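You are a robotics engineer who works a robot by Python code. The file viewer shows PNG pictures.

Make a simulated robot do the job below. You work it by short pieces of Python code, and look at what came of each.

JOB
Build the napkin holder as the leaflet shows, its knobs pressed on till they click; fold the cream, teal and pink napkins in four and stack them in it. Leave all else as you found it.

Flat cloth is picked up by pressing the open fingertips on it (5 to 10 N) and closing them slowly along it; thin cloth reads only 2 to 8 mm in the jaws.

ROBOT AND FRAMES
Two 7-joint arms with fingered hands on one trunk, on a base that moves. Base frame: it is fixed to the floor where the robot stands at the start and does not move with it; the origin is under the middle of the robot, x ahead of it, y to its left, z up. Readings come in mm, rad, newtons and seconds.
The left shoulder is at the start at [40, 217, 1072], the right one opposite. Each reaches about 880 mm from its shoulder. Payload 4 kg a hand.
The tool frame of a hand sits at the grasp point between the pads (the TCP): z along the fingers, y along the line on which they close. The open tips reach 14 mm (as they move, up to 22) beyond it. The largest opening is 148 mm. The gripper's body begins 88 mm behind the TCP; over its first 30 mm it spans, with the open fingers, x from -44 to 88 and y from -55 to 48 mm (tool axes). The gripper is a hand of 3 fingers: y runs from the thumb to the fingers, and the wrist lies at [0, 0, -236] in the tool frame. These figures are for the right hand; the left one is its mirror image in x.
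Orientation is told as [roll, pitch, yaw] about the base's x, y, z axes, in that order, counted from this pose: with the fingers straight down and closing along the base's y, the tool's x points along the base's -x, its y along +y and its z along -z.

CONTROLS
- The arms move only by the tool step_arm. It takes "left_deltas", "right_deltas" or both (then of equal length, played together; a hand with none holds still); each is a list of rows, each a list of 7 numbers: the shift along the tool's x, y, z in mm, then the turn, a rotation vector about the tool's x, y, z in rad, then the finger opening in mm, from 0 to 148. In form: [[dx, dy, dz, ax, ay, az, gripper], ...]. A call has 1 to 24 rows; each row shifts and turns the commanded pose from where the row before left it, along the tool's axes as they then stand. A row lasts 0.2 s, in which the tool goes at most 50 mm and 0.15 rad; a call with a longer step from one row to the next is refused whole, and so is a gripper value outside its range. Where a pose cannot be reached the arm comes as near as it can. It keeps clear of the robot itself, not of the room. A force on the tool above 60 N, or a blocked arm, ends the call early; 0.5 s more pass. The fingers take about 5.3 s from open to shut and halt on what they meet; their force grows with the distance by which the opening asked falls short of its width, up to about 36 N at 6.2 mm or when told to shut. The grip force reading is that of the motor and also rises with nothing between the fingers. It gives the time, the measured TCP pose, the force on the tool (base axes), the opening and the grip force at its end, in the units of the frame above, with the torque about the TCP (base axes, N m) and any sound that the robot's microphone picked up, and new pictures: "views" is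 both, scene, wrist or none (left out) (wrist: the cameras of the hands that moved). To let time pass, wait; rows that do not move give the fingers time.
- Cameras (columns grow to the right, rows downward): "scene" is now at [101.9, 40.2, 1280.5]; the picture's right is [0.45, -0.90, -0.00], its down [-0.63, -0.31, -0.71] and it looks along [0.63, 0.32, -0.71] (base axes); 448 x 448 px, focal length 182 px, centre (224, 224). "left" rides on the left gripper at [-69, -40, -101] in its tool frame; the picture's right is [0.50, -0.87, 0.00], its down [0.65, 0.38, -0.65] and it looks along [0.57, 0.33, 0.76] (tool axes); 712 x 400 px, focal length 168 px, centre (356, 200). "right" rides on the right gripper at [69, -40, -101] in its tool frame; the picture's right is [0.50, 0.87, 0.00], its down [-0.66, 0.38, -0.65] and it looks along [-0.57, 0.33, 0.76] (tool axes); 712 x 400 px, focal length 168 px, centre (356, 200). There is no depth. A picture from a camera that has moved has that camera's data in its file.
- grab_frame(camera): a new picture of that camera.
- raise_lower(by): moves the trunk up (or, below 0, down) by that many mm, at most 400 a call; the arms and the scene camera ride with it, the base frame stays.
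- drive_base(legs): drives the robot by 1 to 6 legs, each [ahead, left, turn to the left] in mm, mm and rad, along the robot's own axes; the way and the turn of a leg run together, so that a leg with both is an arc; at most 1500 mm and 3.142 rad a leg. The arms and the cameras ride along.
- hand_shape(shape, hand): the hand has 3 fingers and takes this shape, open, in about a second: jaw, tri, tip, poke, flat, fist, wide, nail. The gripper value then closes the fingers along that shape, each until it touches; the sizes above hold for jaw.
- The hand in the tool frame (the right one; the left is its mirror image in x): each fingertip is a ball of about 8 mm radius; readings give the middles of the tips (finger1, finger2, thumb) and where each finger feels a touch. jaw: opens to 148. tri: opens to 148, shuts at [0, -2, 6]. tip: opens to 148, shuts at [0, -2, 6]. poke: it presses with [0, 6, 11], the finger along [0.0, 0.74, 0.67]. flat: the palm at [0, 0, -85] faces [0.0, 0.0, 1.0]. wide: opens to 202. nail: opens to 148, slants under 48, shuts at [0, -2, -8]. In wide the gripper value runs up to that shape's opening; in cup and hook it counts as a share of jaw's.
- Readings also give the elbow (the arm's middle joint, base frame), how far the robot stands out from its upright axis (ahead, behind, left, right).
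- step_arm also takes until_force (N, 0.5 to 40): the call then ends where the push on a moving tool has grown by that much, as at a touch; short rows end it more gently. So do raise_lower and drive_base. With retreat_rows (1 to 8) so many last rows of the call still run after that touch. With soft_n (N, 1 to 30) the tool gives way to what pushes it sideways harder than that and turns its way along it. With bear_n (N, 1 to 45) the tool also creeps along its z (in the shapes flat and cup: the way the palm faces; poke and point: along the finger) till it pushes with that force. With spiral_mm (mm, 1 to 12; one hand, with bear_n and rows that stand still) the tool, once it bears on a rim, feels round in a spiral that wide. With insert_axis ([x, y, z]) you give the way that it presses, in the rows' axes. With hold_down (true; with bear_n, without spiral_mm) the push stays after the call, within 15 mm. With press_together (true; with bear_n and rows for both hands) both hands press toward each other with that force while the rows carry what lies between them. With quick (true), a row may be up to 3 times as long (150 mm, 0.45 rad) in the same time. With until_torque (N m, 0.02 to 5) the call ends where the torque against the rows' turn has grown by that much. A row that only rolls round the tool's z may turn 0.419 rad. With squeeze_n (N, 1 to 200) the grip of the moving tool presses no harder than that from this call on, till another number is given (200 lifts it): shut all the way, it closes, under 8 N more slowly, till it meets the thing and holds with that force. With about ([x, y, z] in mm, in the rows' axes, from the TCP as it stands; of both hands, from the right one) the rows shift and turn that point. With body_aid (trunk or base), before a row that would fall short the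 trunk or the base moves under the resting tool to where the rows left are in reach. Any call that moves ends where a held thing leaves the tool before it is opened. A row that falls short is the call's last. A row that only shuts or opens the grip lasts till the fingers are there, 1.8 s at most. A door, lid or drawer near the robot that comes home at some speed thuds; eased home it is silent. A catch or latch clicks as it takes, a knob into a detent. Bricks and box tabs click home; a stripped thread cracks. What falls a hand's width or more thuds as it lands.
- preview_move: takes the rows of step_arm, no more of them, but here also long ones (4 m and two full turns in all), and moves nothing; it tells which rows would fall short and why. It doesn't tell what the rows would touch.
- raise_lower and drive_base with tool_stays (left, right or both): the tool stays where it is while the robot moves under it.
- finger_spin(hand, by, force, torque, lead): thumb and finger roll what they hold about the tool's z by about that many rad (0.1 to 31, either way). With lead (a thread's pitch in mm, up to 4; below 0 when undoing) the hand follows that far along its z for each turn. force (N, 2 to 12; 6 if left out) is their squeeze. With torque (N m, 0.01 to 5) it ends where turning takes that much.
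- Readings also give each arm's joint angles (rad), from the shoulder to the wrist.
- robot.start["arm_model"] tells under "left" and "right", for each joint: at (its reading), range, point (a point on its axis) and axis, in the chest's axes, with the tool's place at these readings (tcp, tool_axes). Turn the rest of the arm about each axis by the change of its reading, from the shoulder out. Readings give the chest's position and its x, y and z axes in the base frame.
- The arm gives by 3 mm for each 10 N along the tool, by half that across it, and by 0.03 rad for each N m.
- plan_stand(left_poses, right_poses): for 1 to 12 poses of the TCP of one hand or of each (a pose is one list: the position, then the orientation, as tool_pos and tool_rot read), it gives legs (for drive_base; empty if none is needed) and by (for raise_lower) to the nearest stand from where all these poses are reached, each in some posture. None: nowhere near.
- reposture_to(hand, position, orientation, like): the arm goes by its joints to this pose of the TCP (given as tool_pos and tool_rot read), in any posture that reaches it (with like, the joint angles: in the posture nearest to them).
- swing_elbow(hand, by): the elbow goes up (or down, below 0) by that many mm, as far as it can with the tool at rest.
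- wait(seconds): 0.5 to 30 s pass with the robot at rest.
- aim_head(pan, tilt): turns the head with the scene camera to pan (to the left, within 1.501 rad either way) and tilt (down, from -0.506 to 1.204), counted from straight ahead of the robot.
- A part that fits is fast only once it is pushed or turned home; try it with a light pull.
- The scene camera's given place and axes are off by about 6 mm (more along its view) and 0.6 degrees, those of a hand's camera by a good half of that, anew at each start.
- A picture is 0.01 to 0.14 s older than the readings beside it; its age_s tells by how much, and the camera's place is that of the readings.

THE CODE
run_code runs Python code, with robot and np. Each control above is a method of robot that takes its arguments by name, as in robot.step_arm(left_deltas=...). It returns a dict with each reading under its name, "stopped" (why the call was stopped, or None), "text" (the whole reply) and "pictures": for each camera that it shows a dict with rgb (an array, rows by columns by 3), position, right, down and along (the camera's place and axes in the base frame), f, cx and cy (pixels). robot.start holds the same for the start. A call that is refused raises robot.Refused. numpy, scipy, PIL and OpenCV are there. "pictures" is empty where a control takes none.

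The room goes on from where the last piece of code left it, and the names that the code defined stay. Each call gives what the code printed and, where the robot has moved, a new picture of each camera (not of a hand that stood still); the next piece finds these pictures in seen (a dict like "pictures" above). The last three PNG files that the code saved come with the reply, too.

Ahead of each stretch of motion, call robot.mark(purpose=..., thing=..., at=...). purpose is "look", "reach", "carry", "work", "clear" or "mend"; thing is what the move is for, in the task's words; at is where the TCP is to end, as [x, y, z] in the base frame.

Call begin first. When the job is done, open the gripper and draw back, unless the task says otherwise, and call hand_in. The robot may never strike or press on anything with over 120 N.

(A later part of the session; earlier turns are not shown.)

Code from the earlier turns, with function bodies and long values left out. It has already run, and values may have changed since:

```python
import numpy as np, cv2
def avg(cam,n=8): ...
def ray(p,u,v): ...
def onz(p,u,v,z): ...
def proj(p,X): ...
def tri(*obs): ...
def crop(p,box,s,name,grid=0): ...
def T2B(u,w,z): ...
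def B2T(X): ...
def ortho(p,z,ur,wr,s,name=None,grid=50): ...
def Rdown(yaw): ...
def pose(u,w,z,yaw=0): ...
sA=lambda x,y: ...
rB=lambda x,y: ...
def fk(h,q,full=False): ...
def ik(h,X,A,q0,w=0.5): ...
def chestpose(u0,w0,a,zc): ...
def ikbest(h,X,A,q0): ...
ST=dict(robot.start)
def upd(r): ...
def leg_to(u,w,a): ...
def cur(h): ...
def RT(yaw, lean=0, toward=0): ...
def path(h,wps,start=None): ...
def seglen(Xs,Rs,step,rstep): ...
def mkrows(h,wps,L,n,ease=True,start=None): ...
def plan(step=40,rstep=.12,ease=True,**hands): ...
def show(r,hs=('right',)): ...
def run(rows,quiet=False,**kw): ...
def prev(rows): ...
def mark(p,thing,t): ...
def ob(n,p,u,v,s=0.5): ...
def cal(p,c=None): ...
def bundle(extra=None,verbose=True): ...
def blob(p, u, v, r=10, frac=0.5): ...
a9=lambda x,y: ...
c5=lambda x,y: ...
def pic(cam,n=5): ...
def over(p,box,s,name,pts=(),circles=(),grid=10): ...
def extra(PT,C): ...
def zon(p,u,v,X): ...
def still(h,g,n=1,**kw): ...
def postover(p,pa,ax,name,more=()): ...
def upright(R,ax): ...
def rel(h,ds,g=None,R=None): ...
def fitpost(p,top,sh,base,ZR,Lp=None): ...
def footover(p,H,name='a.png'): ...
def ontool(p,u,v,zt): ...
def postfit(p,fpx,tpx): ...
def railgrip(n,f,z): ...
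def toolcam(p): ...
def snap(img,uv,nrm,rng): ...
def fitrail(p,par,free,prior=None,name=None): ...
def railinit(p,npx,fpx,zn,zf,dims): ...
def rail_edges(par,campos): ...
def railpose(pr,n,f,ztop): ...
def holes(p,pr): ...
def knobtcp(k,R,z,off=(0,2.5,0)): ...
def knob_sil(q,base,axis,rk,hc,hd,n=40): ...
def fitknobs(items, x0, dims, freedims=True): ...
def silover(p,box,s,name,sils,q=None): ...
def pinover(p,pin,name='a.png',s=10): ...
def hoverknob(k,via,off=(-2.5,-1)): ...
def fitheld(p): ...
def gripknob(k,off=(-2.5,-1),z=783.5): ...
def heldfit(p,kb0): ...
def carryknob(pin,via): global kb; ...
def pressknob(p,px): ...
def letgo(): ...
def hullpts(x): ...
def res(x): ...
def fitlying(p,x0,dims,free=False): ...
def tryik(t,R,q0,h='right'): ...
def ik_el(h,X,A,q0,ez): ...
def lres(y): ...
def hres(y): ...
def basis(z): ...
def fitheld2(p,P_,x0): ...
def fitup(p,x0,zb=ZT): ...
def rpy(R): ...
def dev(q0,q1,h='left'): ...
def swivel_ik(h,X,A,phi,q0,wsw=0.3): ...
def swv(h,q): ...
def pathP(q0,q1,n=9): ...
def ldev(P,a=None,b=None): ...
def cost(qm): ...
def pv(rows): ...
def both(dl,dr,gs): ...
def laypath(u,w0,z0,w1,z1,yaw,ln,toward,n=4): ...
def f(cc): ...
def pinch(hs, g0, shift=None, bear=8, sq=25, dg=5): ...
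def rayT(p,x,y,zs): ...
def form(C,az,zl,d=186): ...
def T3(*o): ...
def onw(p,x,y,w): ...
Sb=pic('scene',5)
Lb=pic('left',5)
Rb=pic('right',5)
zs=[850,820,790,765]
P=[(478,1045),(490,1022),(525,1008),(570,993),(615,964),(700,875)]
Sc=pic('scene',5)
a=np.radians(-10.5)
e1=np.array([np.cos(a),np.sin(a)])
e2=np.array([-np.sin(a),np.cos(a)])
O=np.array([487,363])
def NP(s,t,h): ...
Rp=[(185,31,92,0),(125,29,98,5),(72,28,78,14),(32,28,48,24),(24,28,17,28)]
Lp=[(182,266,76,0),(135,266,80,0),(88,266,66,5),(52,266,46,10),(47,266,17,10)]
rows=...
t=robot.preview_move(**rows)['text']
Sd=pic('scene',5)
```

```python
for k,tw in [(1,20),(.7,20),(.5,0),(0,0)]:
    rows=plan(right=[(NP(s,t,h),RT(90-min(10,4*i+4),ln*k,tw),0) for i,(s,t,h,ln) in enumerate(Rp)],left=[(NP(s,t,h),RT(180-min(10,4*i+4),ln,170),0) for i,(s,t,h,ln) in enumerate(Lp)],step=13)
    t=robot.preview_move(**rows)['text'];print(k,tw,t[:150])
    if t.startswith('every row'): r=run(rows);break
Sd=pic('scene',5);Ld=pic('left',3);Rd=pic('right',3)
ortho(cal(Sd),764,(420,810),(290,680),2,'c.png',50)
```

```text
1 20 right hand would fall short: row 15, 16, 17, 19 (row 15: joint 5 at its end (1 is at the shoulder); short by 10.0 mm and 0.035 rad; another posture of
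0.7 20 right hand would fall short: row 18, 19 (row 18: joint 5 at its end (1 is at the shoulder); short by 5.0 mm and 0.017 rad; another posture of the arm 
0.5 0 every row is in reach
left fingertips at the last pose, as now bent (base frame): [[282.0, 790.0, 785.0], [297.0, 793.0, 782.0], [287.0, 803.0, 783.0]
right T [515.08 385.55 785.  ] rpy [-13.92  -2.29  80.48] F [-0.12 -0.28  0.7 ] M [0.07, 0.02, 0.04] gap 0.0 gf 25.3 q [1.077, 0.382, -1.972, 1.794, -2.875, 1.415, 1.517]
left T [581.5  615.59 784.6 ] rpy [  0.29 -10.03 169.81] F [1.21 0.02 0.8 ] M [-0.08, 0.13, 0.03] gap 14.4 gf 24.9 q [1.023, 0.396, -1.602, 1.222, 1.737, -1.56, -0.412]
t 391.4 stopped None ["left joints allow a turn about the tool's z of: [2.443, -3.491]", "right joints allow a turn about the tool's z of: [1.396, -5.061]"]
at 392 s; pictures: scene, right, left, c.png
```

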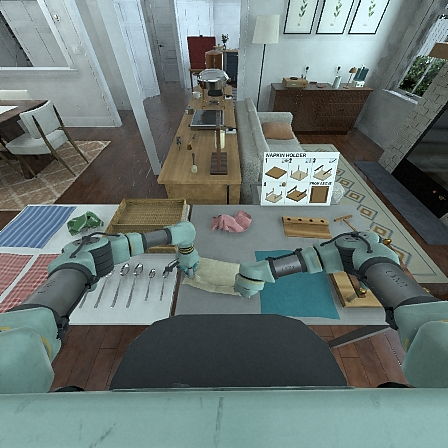

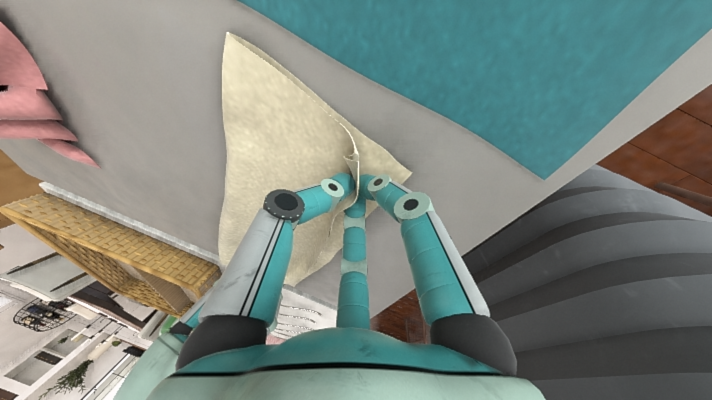

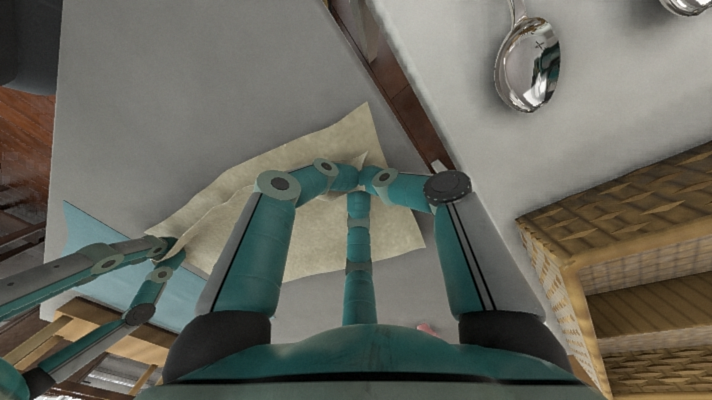

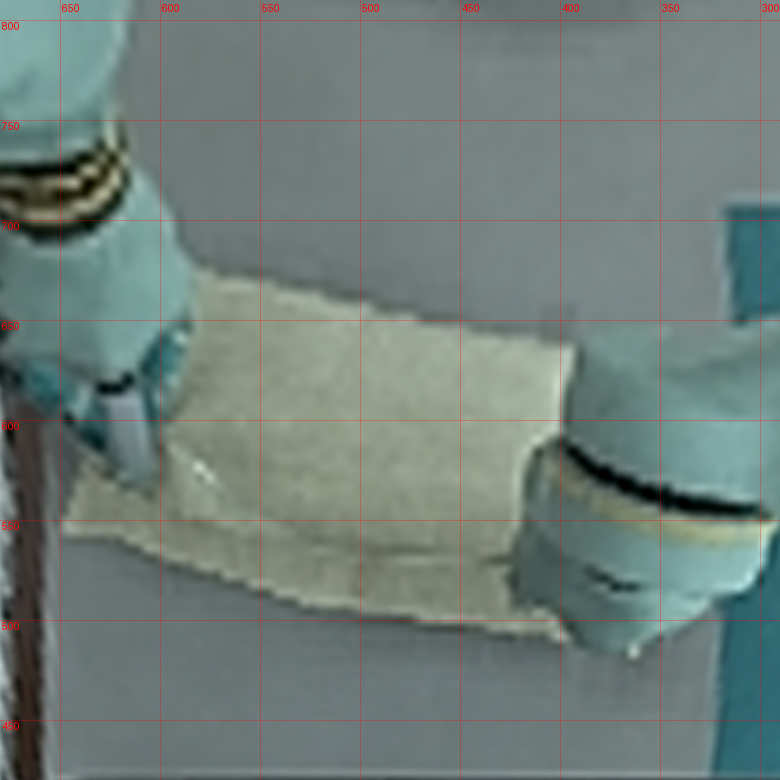

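```python
ortho(cal(Rd),764,(440,720),(300,680),2.5,'a.png',50)
ortho(cal(Ld),764,(440,720),(300,680),2.5,'b.png',50)
crop(Ld,(130,90,440,300),3,'c.png',20)
```

```text
at 392 s; pictures: a.png, b.png, c.png
```

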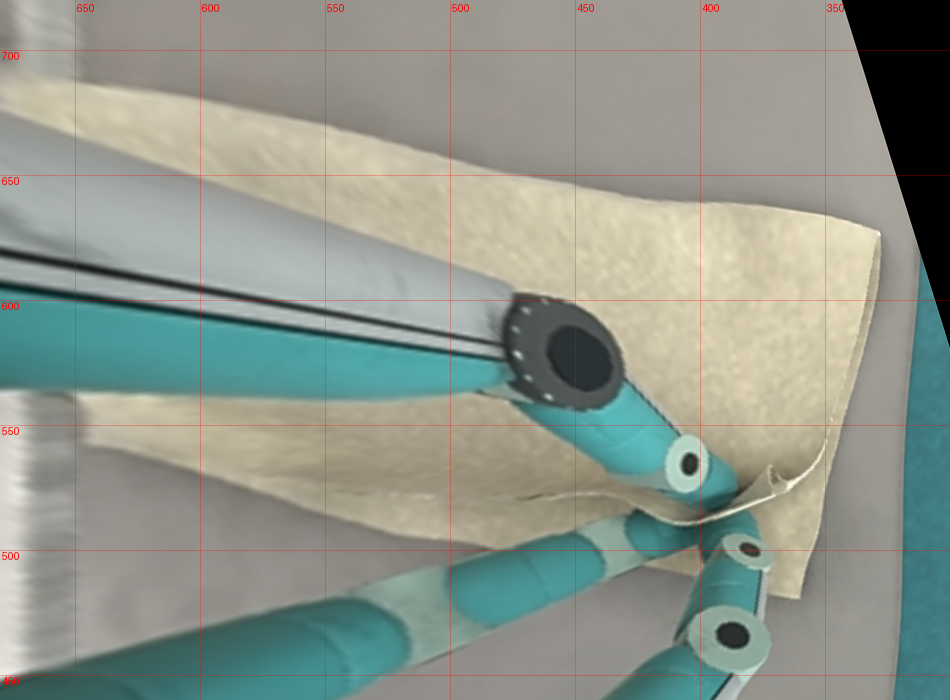

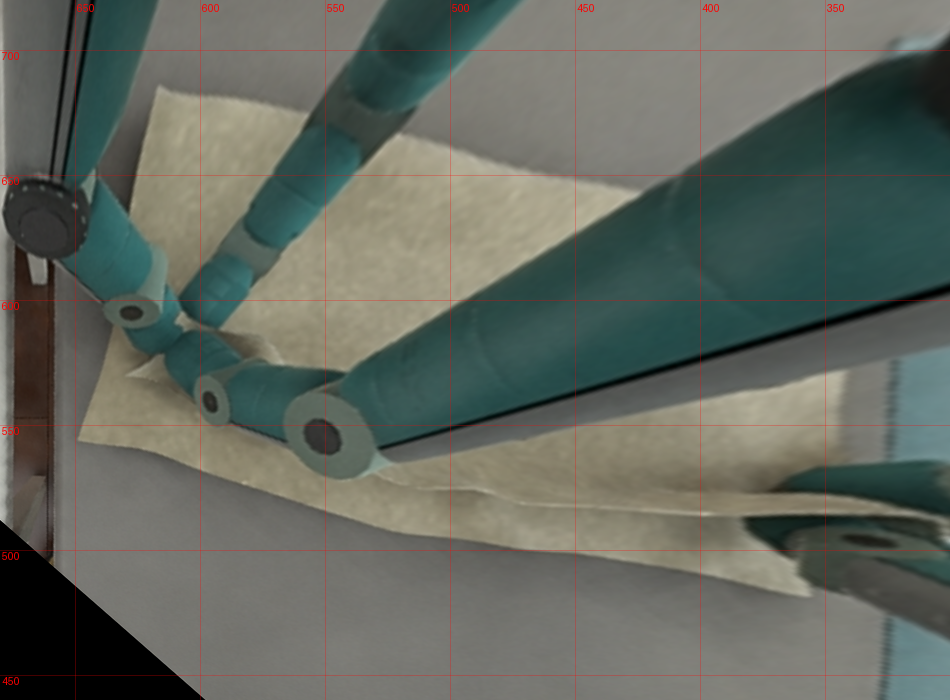

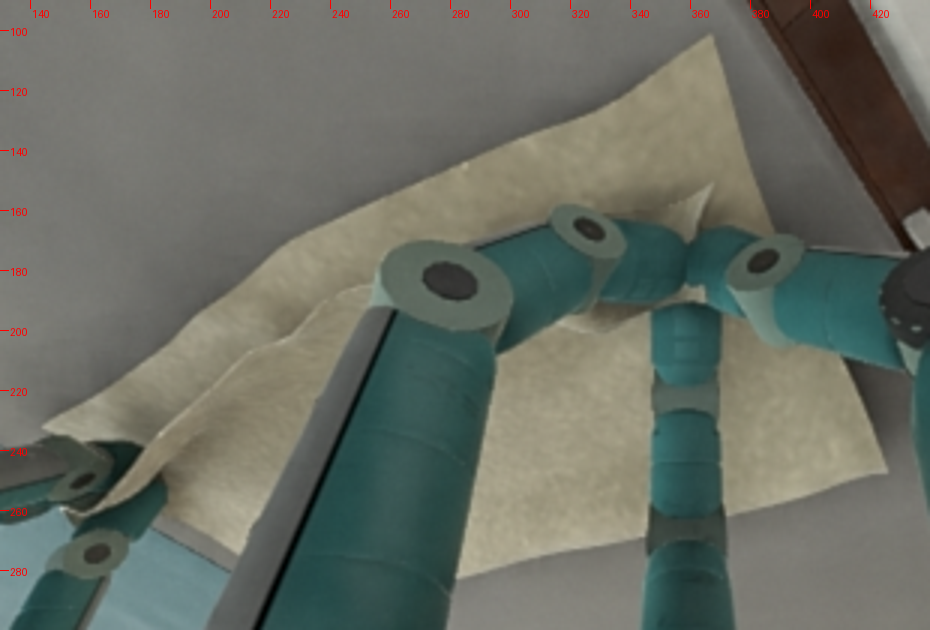

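```python
mark('clear','cream napkin',(600,330,870))
r=run(both((-0.5,0,0.5),(-2.5,0,0.5),[8,16,23,30]),quiet=True);print(r['stopped'])
rows=plan(right=[((492,386,800),RT(80,10,0),36),((500,375,840),RT(80),50),((610,330,880),RT(79),64)],
          left=[((579,616,805),RT(172,5,170),36),((570,622,840),RT(185),50),((510,640,880),RT(230),64)],step=22)
pv(rows);r=run(rows)
Se=pic('scene',7);Le=pic('left',3);Re=pic('right',3)
ortho(cal(Se),765,(440,720),(300,680),2.5,'c.png',50)
ortho(cal(Re),765,(440,720),(300,680),2.5,'a.png',50)
ortho(cal(Le),765,(440,720),(300,680),2.5,'b.png',50)
```

```text
None
every row is in reach
right T [609.72 329.78 879.8 ] rpy [ 0.11  0.   79.22] F [-0.43 -0.25  0.1 ] M [0.08, -0.06, 0.0] gap 63.7 gf 0.0 q [1.342, 0.461, -1.869, 1.534, -2.173, 1.381, 0.948]
left T [509.53 639.87 880.8 ] rpy [   0.11   -0.11 -130.08] F [ 0.14 -0.93  1.  ] M [0.12, 0.09, 0.0] gap 64.0 gf 0.1 q [1.143, 0.705, -1.681, 1.965, 1.588, -1.613, 1.112]
t 395.3 stopped None ["left joints allow a turn about the tool's z of: [4.014, -1.92]", "right joints allow a turn about the tool's z of: [2.443, -4.014]"]
at 395 s; pictures: scene, right, left, c.png, a.png, b.png
```

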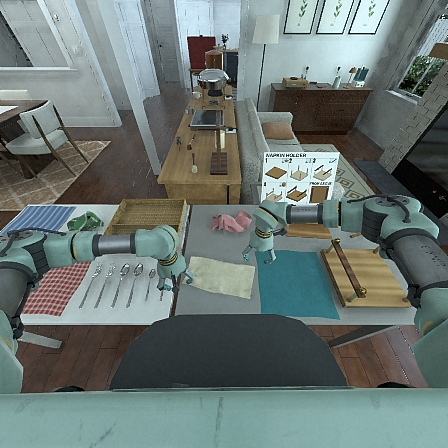

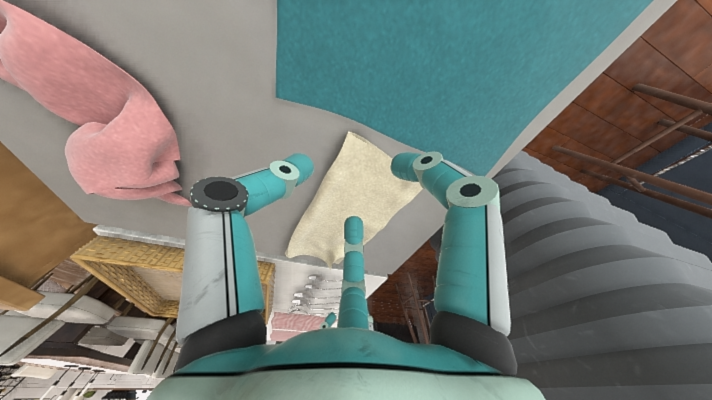

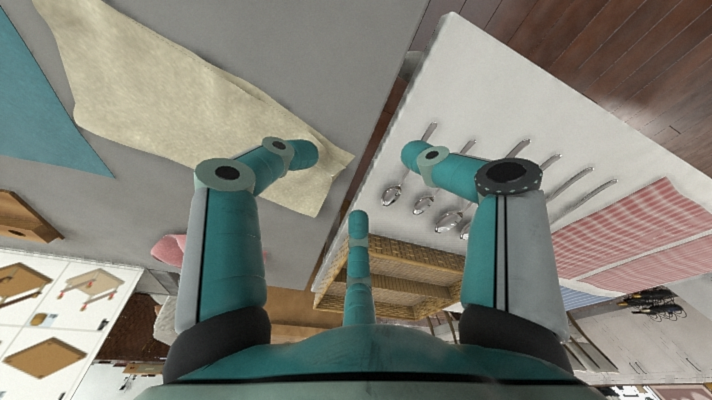

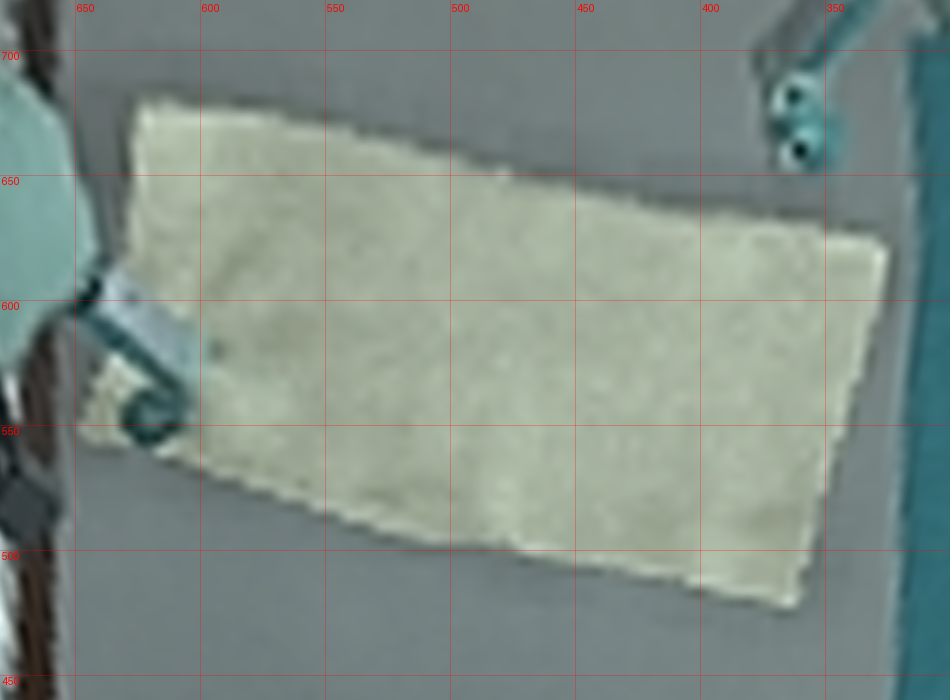

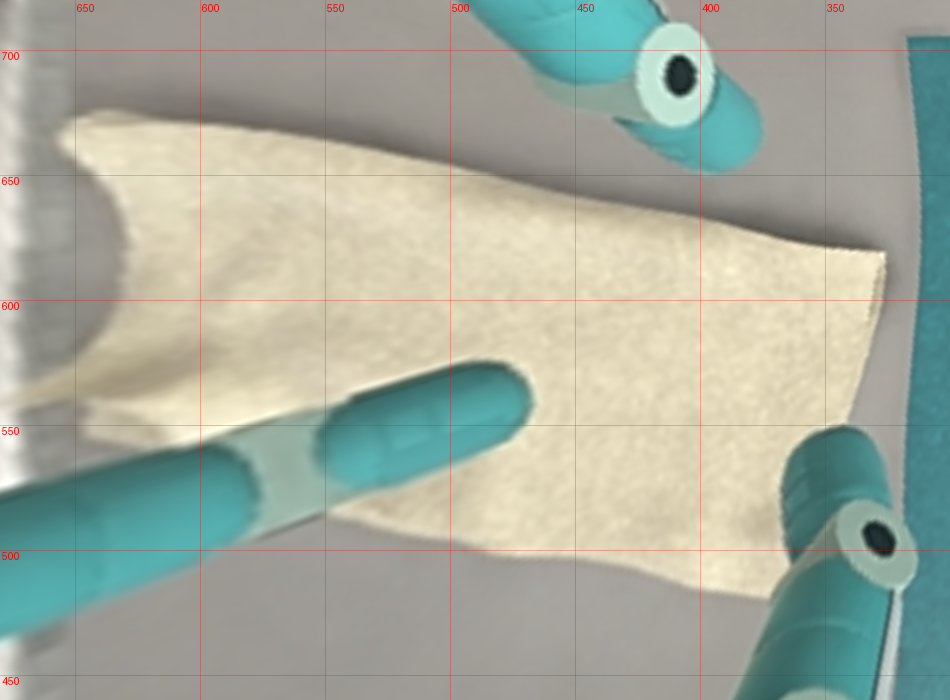

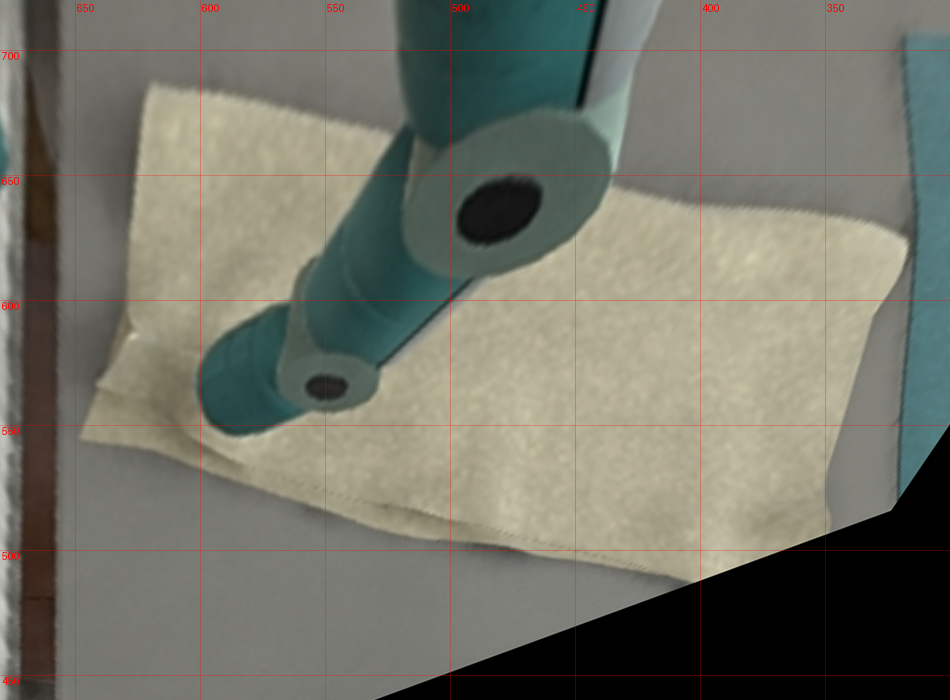

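```python
az=-11.5;a=np.radians(az);e1=np.array([np.cos(a),np.sin(a)]);Cn=np.array([578,490.3])
def FP(s,z): p=Cn+s*e1;return (p[0],p[1],z)
for hs_,ln in [(53,0),(53,3),(53,5),(57,3)]:
    rows=plan(right=[((650,440,850),RT(90+az),64),(FP(71,800),RT(90+az,ln,180+az),64),(FP(71,780),RT(90+az,ln,180+az),64),(FP(hs_,778),RT(90+az,ln,180+az),0),((568+hs_,490,1010),RT(90,ln,180),0)],
          left=[((505,550,850),RT(255),64),(FP(-71,800),RT(270+az,ln,az),64),(FP(-71,780),RT(270+az,ln,az),64),(FP(-hs_,778),RT(270+az,ln,az),0),((568-hs_,490,1010),RT(270,ln,0),0)],step=30)
    print(hs_,ln,len(rows['left_deltas']),end=' ');pv(rows)
print(ST['chest position'],ST['trunk travel left (down, up)'])
```

```text
53 0 16 right hand would fall short: row 12, 13 (row 12: the arm would meet the other arm; short by 5.0 mm and 0.0 rad; another posture of the arm reaches the last pose; with body_aid the robot looks for a place from which the rows are in reach)
53 3 16 every row is in reach
53 5 16 every row is in reach
57 3 16 every row is in reach
[-82.1, 469.4, 1317.9] [-488.0, 17.0]
at 395 s; pictures: scene
```

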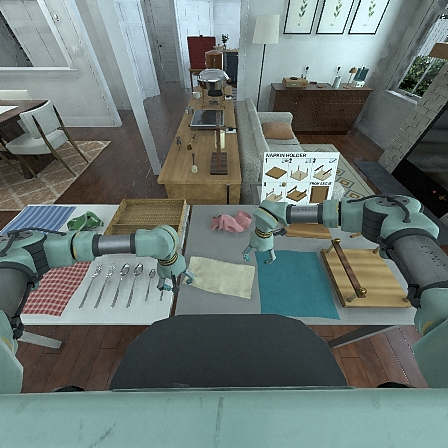

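```python
LN=3
RR=RT(90+az,LN,180+az);RL=RT(270+az,LN,az)
mark('reach','cream napkin',FP(71,778))
rows=plan(right=[(FP(71,880),RR,64)],left=[(FP(-71,880),RL,64)],step=25)
pv(rows);r=run(rows,quiet=True)
r=upd(robot.raise_lower(by=-85))
r=run(plan(right=[(FP(71,781),RR,64)],left=[(FP(-71,781),RL,64)],step=6))
mark('work','cream napkin',FP(53,776))
r=pinch(['left','right'],64,{'left':tuple(18*e1),'right':tuple(-18*e1)},bear=9)
```

```text
every row is in reach
right T [647.91 475.71 779.5 ] rpy [ 2.92  0.29 78.59] F [0.34 0.29 0.5 ] M [-0.05, 0.02, 0.02] gap 63.7 gf 0.0 q [1.288, 0.01, -1.843, 0.969, -2.025, 1.431, 0.787]
left T [507.96 504.56 780.7 ] rpy [   2.92    0.17 -101.32] F [ 0.04 -0.67  2.  ] M [0.09, 0.06, 0.02] gap 64.0 gf 0.0 q [1.138, 0.347, -1.737, 1.838, 1.534, -1.662, 1.88]
t 400.9 stopped None ["left joints allow a turn about the tool's z of: [4.887, -1.047]", "right joints allow a turn about the tool's z of: [2.443, -3.665]"]
pressed {'left': 7.1, 'right': 8.5} [array([507.8 , 504.19, 776.9 ]), array([648.52, 475.34, 775.5 ])]
left T [525.49 500.25 777.5 ] rpy [   2.98    0.11 -101.38] F [-1.72  0.31 10.2 ] M [0.06, 0.12, 0.0] gap 0.0 gf 0.1 q [1.136, 0.328, -1.717, 1.758, 1.541, -1.639, 1.808]
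right T [630.74 479.33 772.7 ] rpy [ 2.81  0.29 78.7 ] F [ 2.23 -0.64  6.2 ] M [0.01, 0.07, 0.02] gap 19.2 gf 24.7 q [1.276, 0.026, -1.852, 1.044, -2.053, 1.415, 0.86]
t 405.8 stopped None ["left joints allow a turn about the tool's z of: [4.712, -1.222]", "right joints allow a turn about the tool's z of: [2.443, -3.84]"]
[[[-7.0, 3.1, 7.1], [6.5, 1.9, 7.1], [0.0, -10.3, 7.2]], [[9.4, 2.7, 2.9], [-6.4, 1.4, 2.0], [-0.2, -14.1, 2.8]]]
at 406 s; pictures: scene, right, left
```

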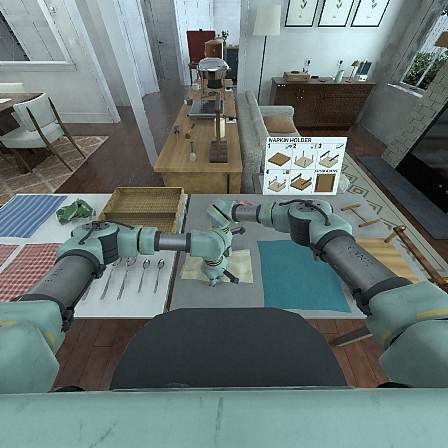

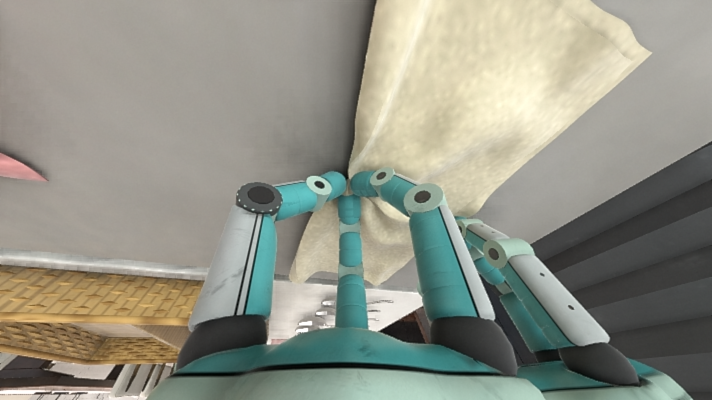

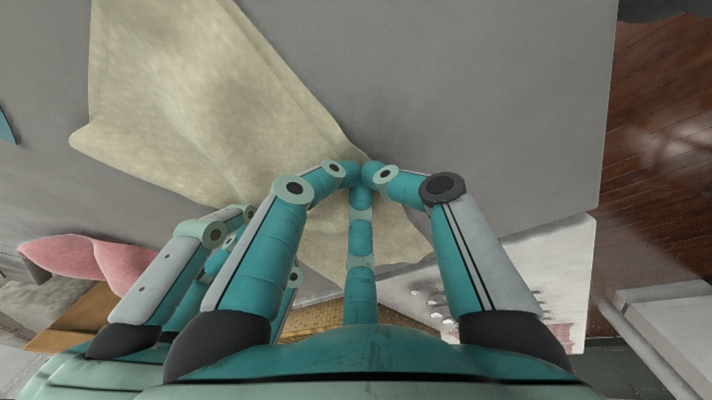

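```python
Lf=pic('left',3);Rf=pic('right',3);Sf=pic('scene',5)
ortho(cal(Lf),763,(440,720),(300,680),2.5,'a.png',50)
ortho(cal(Rf),763,(440,720),(300,680),2.5,'b.png',50)
ortho(cal(Sf),763,(440,720),(300,680),2.5,'c.png',50)
```

```text
at 406 s; pictures: a.png, b.png, c.png
```

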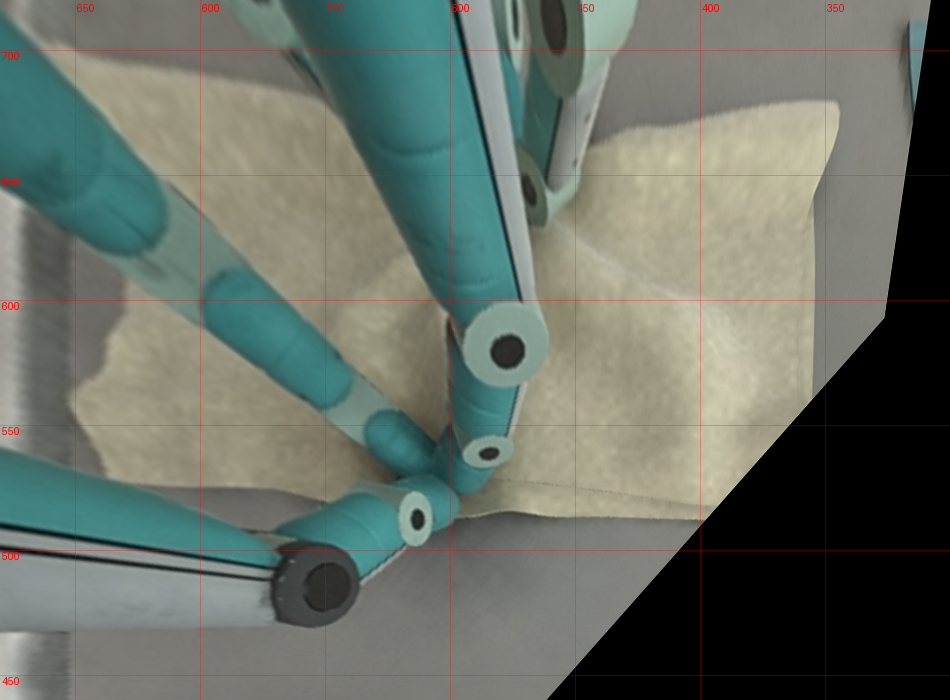

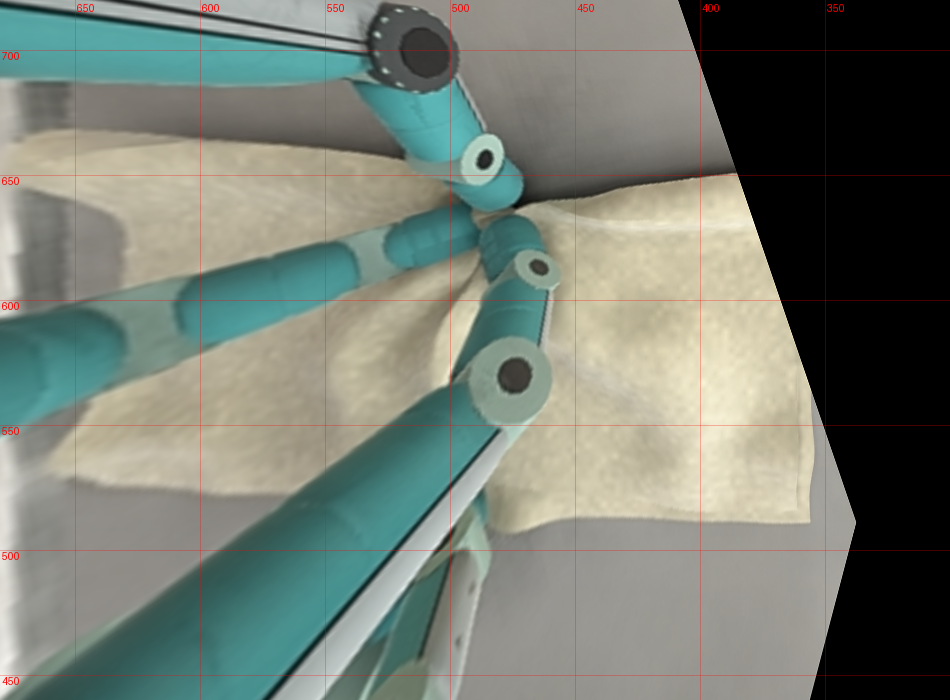

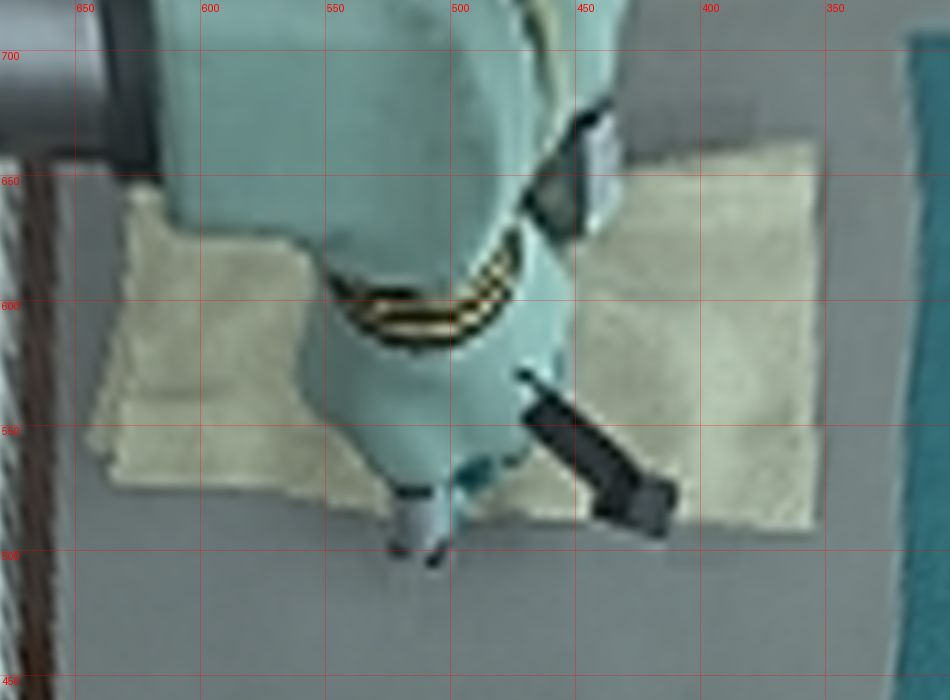

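```python
mark('mend','cream napkin',(545,497,776))
RR2=RT(90+az,12,180+az);az2=-6;RL2=RT(270+az2,3,180+az2)
rows=plan(right=[((631,479,782),RT(90+az,8,180+az),0),((631,479,790),RR2,0),((631,479,790),RR2,0)],
          left=[((524,500,794),RT(270+az,0),8),((528,499,795),RL2,64),((528,499,794),RL2,64)],step=6,rstep=.03)
chk=plan(right=[((631,479,790),RR2,0),((631,479,790),RR2,0),((631,479,790),RR2,0)],left=[((528,499,795),RL2,64),((528,499,777),RL2,64),((546,497,775),RL2,0)],step=8)
pv(chk)
```

```text
every row is in reach
at 406 s; pictures: scene
```

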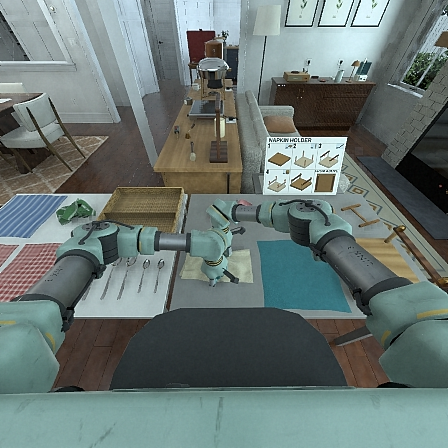

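```python
r=run(rows,quiet=True);r=still('left',64,1)
Lg=pic('left',3);Rg=pic('right',3)
ortho(cal(Lg),763,(440,720),(300,680),2.5,'a.png',50)
ortho(cal(Rg),763,(440,720),(300,680),2.5,'b.png',50)
```

```text
left T [528.52 499.7  791.  ] rpy [ -2.98   0.   -96.28] F [-0.23 -0.77  1.  ] M [0.15, -0.01, -0.01] gap 64.0 gf 0.1 q [1.183, 0.309, -1.707, 1.686, 1.714, -1.658, 1.824]
t 408.0 stopped None ['left_mean force: [0.04, -0.96, 1.1]', 'right_mean force: [-0.07, -0.39, -0.2]', "left joints allow a turn about the tool's z of: [4.887, -1.222]"]
at 408 s; pictures: scene, right, left, a.png, b.png
```

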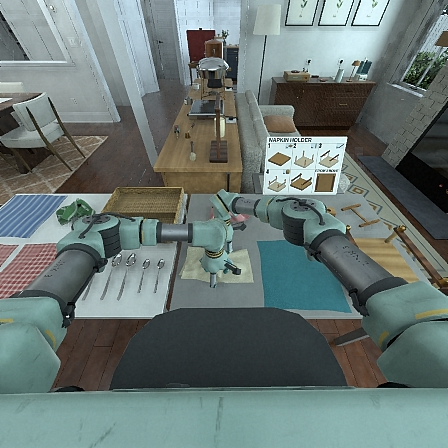

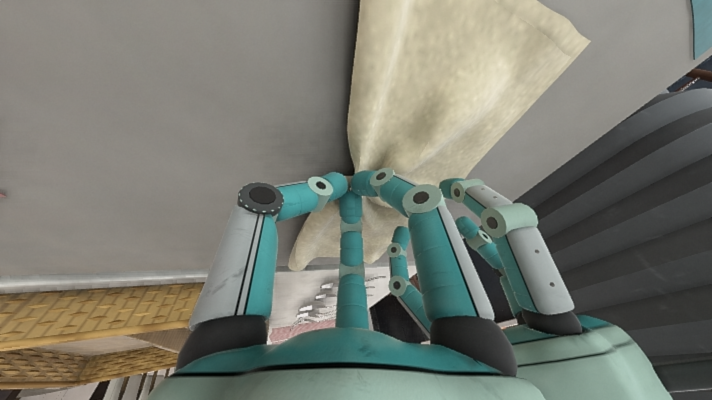

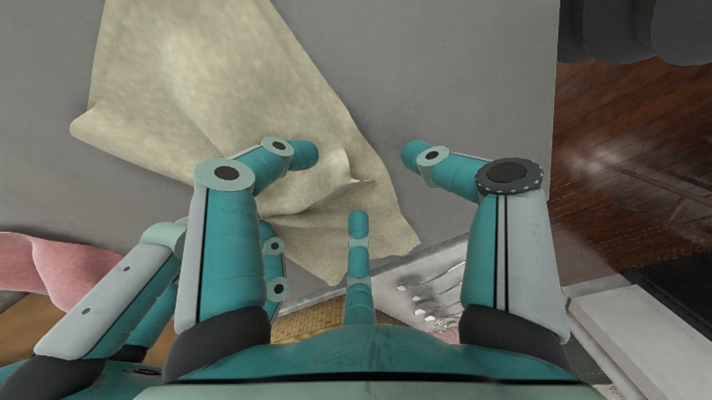

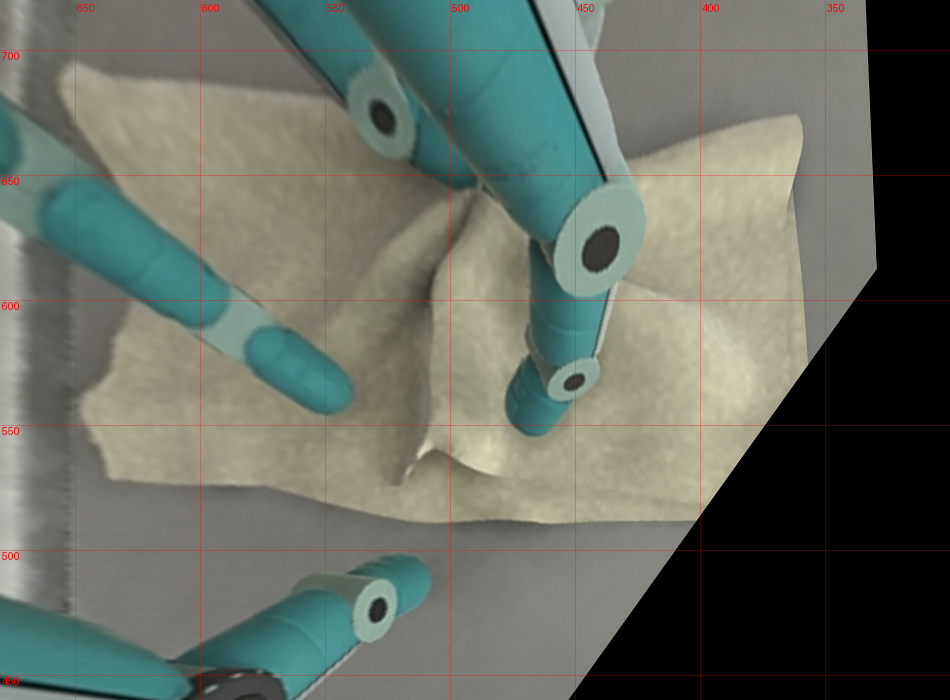

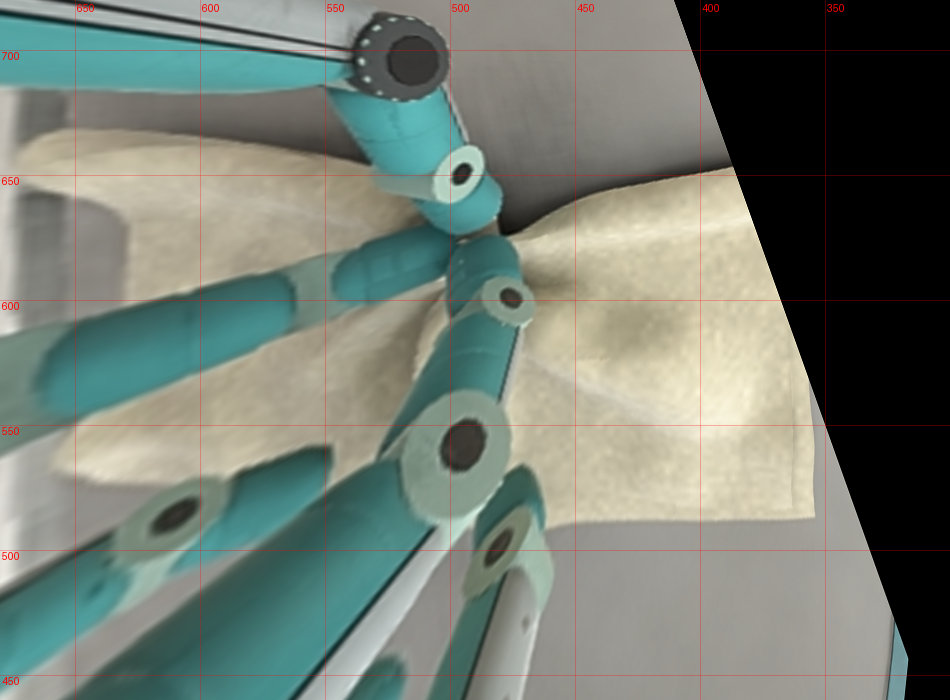

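```python
r=run(plan(left=[((528,499,778),RL2,64)],step=5),quiet=True)
r=pinch(['left'],64,{'left':(17,-2)},bear=10)
Lh=pic('left',3);crop(Lh,(206,60,506,300),3,'a.png',0)
```

```text
pressed {'left': 10.8} [array([529.12, 498.57, 777.1 ])]
left T [544.25 496.27 772.6 ] rpy [ -2.98  -0.17 -95.71] F [-3.07 -0.3  12.  ] M [0.24, 0.01, -0.02] gap 18.2 gf 24.6 q [1.15, 0.281, -1.693, 1.574, 1.689, -1.623, 1.74]
t 413.3 stopped None ["left joints allow a turn about the tool's z of: [4.712, -1.222]"]
[[[-7.3, 3.2, 0.9], [8.1, -1.3, 0.7], [-0.1, -11.5, 3.4]]]
at 413 s; pictures: scene, left, a.png
```

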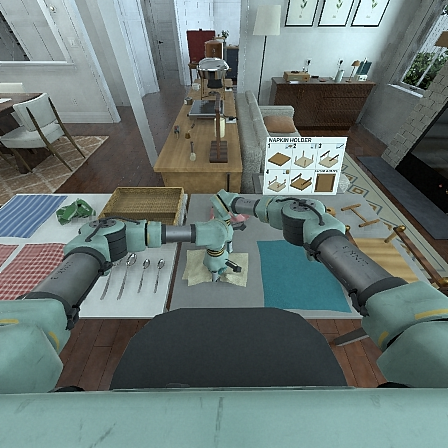

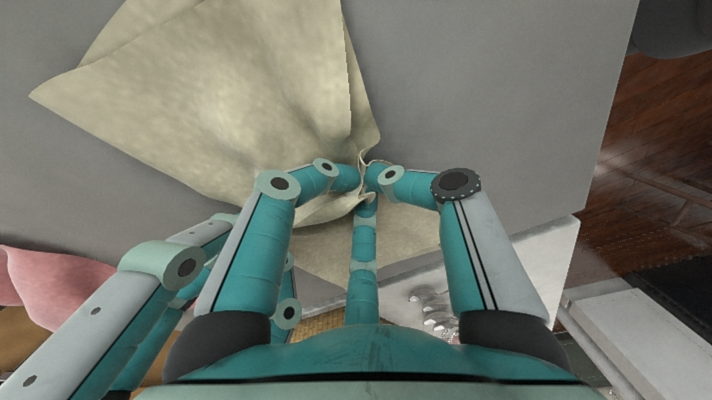

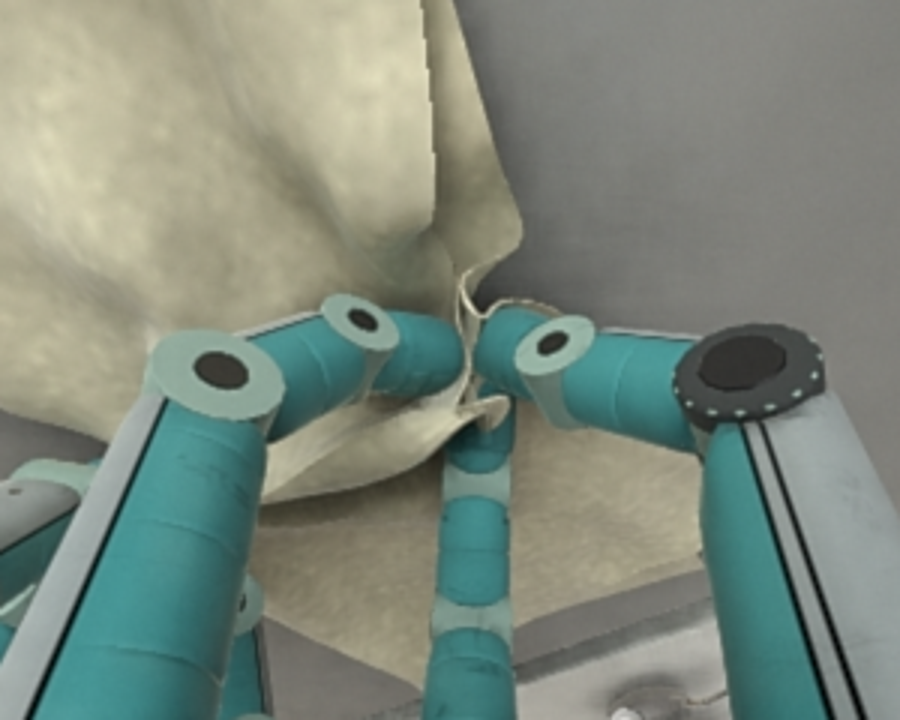

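```python
mark('work','cream napkin',(614,490,935))
rows=plan(right=[((631,479,797),RR2,0),((626,483,850),RT(83,10,174),0),((614,490,935),RT(90,8,180),0)],
          left=[((544,496,792),RL2,0),((537,494,850),RT(266,0),0),((523,490,935),RT(270,3,0),0)],step=13)
pv(rows);r=run(rows)
print(ST['left_fingertips'],ST['right_fingertips'])
Li=pic('left',3);Ri=pic('right',3);Si=pic('scene',5)
crop(Li,(256,60,456,260),4,'a.png',20);crop(Ri,(256,60,456,260),4,'b.png',20);crop(Si,(170,210,270,310),8,'c.png',10)
```

```text
every row is in reach
right T [614.66 489.01 934.6 ] rpy [ 8.31 -0.17 89.93] F [-0.26 -0.1  -0.4 ] M [0.02, 0.0, -0.01] gap 17.0 gf 25.0 q [1.574, 0.077, -1.798, 1.264, -1.878, 1.688, 0.644]
left T [522.77 491.18 931.5 ] rpy [  2.81   0.11 -90.32] F [ 0.78 -1.21  1.4 ] M [0.13, 0.2, 0.0] gap 17.0 gf 24.9 q [1.503, 0.323, -1.705, 1.969, 1.939, -1.758, 2.201]
t 416.4 stopped None ["left joints allow a turn about the tool's z of: [5.585, -0.873]", "right joints allow a turn about the tool's z of: [2.443, -3.665]"]
[[-7.3, 3.2, 0.9], [8.1, -1.3, 0.7], [-0.1, -11.5, 3.4]] [[9.1, 2.2, 4.7], [-5.5, 1.4, 1.6], [-0.1, -13.1, 2.2]]
at 417 s; pictures: scene, right, left, a.png, b.png, c.png
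```

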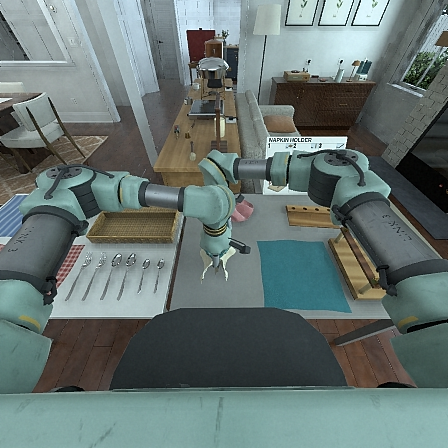

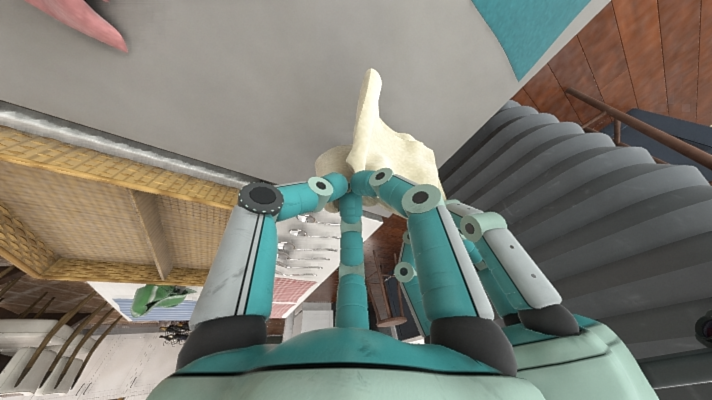

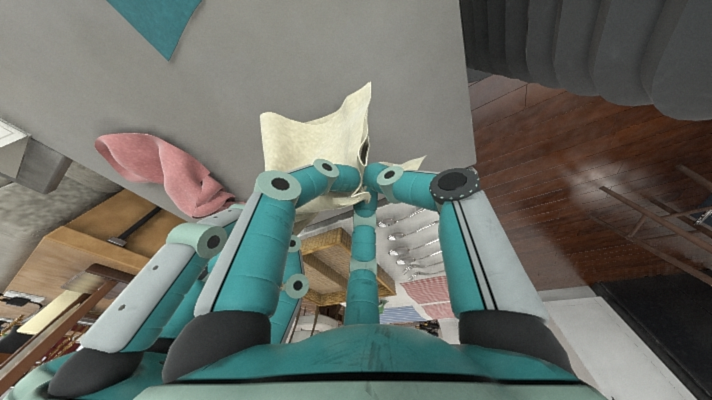

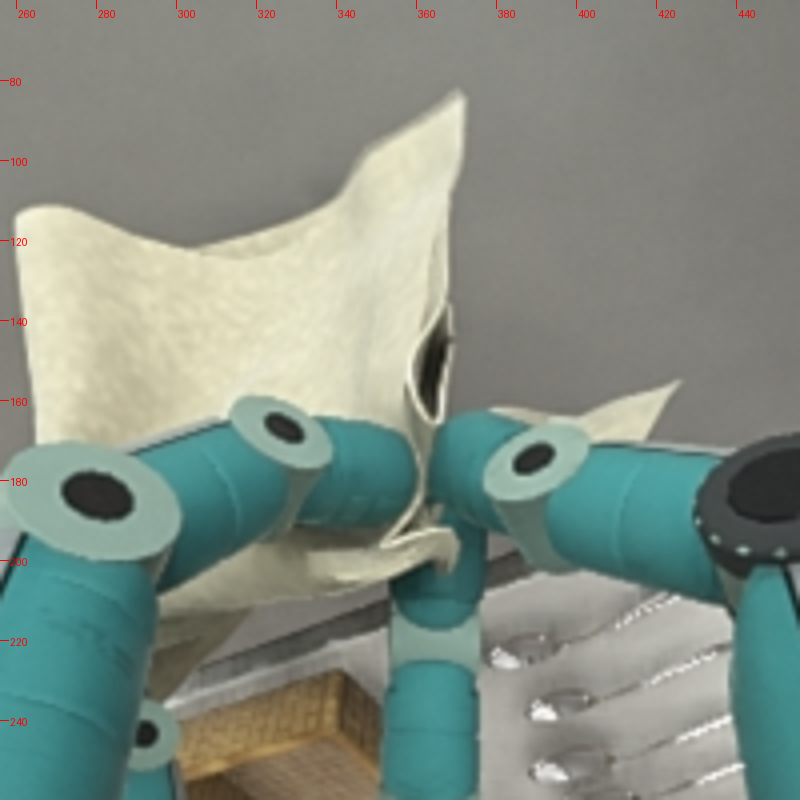

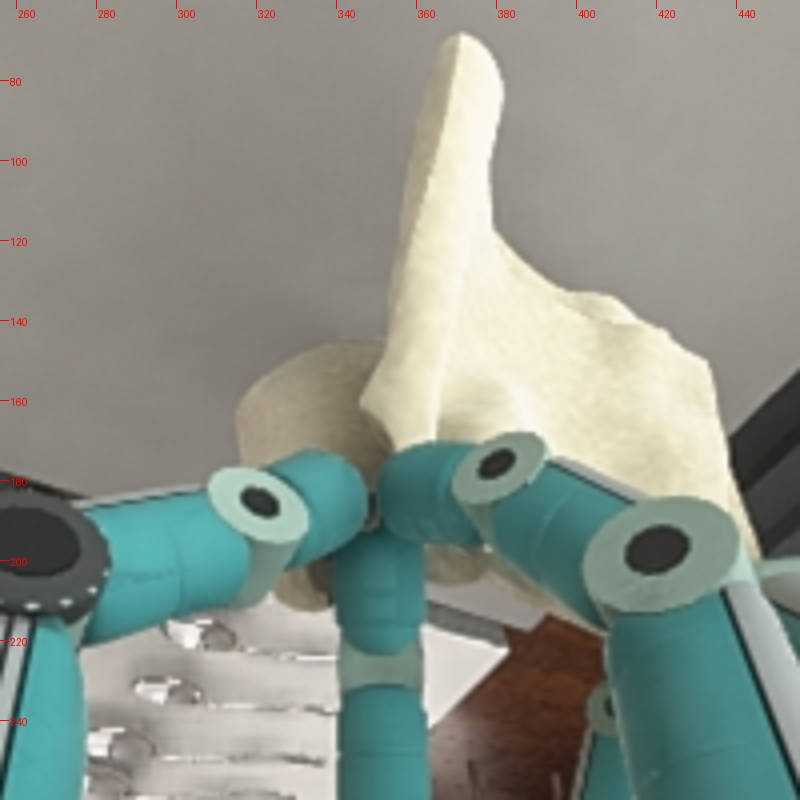

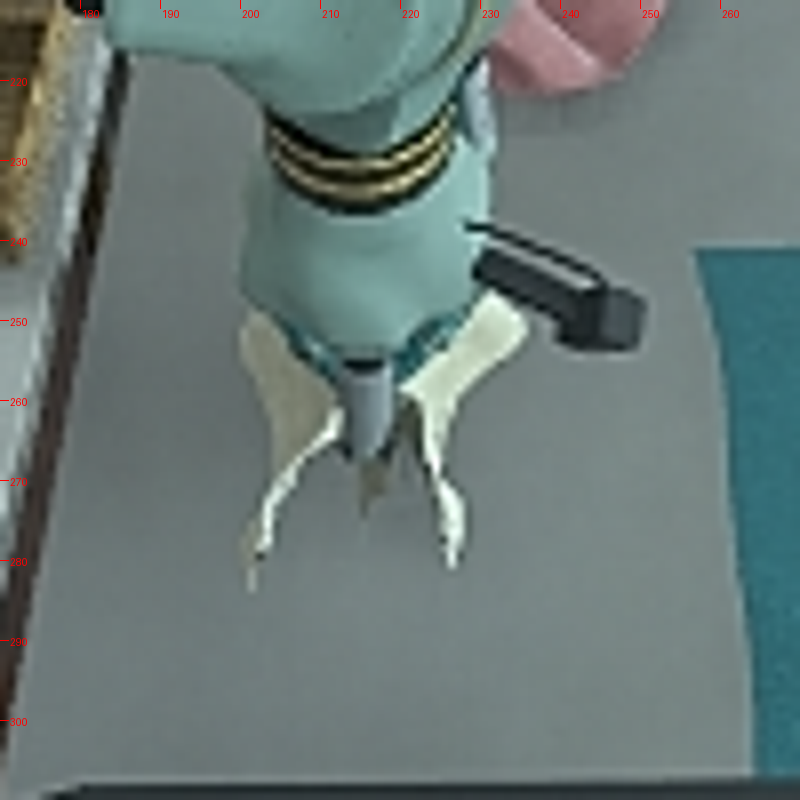

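```python
def RL_(yaw,lu,lw):
    m=np.hypot(lu,lw);return RT(yaw,m,np.degrees(np.arctan2(lw,lu))) if m>0 else RT(yaw)
def pair(w,z,lam,uc=572,sp=92,lr=8,ll=3):
    return ((uc+sp/2,w,z),RL_(90,-lr,-lam),0),((uc-sp/2,w,z),RL_(270,ll,-lam),0)
HW=-132
LAY=[(-97,960,25),(-92,915,25),(-60,897,25),(-25,872,20),(8,843,12),(36,814,5)]
def layrows(off,pre=[],LAY=LAY,dz=0,**kw):
    P=pre+[pair(HW+off+l,z+dz,lam,**kw) for l,z,lam in LAY]
    return plan(right=[p[0] for p in P],left=[p[1] for p in P],step=14,rstep=.07)
for wb in (-150,-120,-180):
    off=461.5-wb
    print(wb,end=' ');pv(layrows(off,[pair(HW+off-97,1030,10)]))
```

```text
-150 every row is in reach
-120 every row is in reach
-180 every row is in reach
at 417 s; pictures: scene
```

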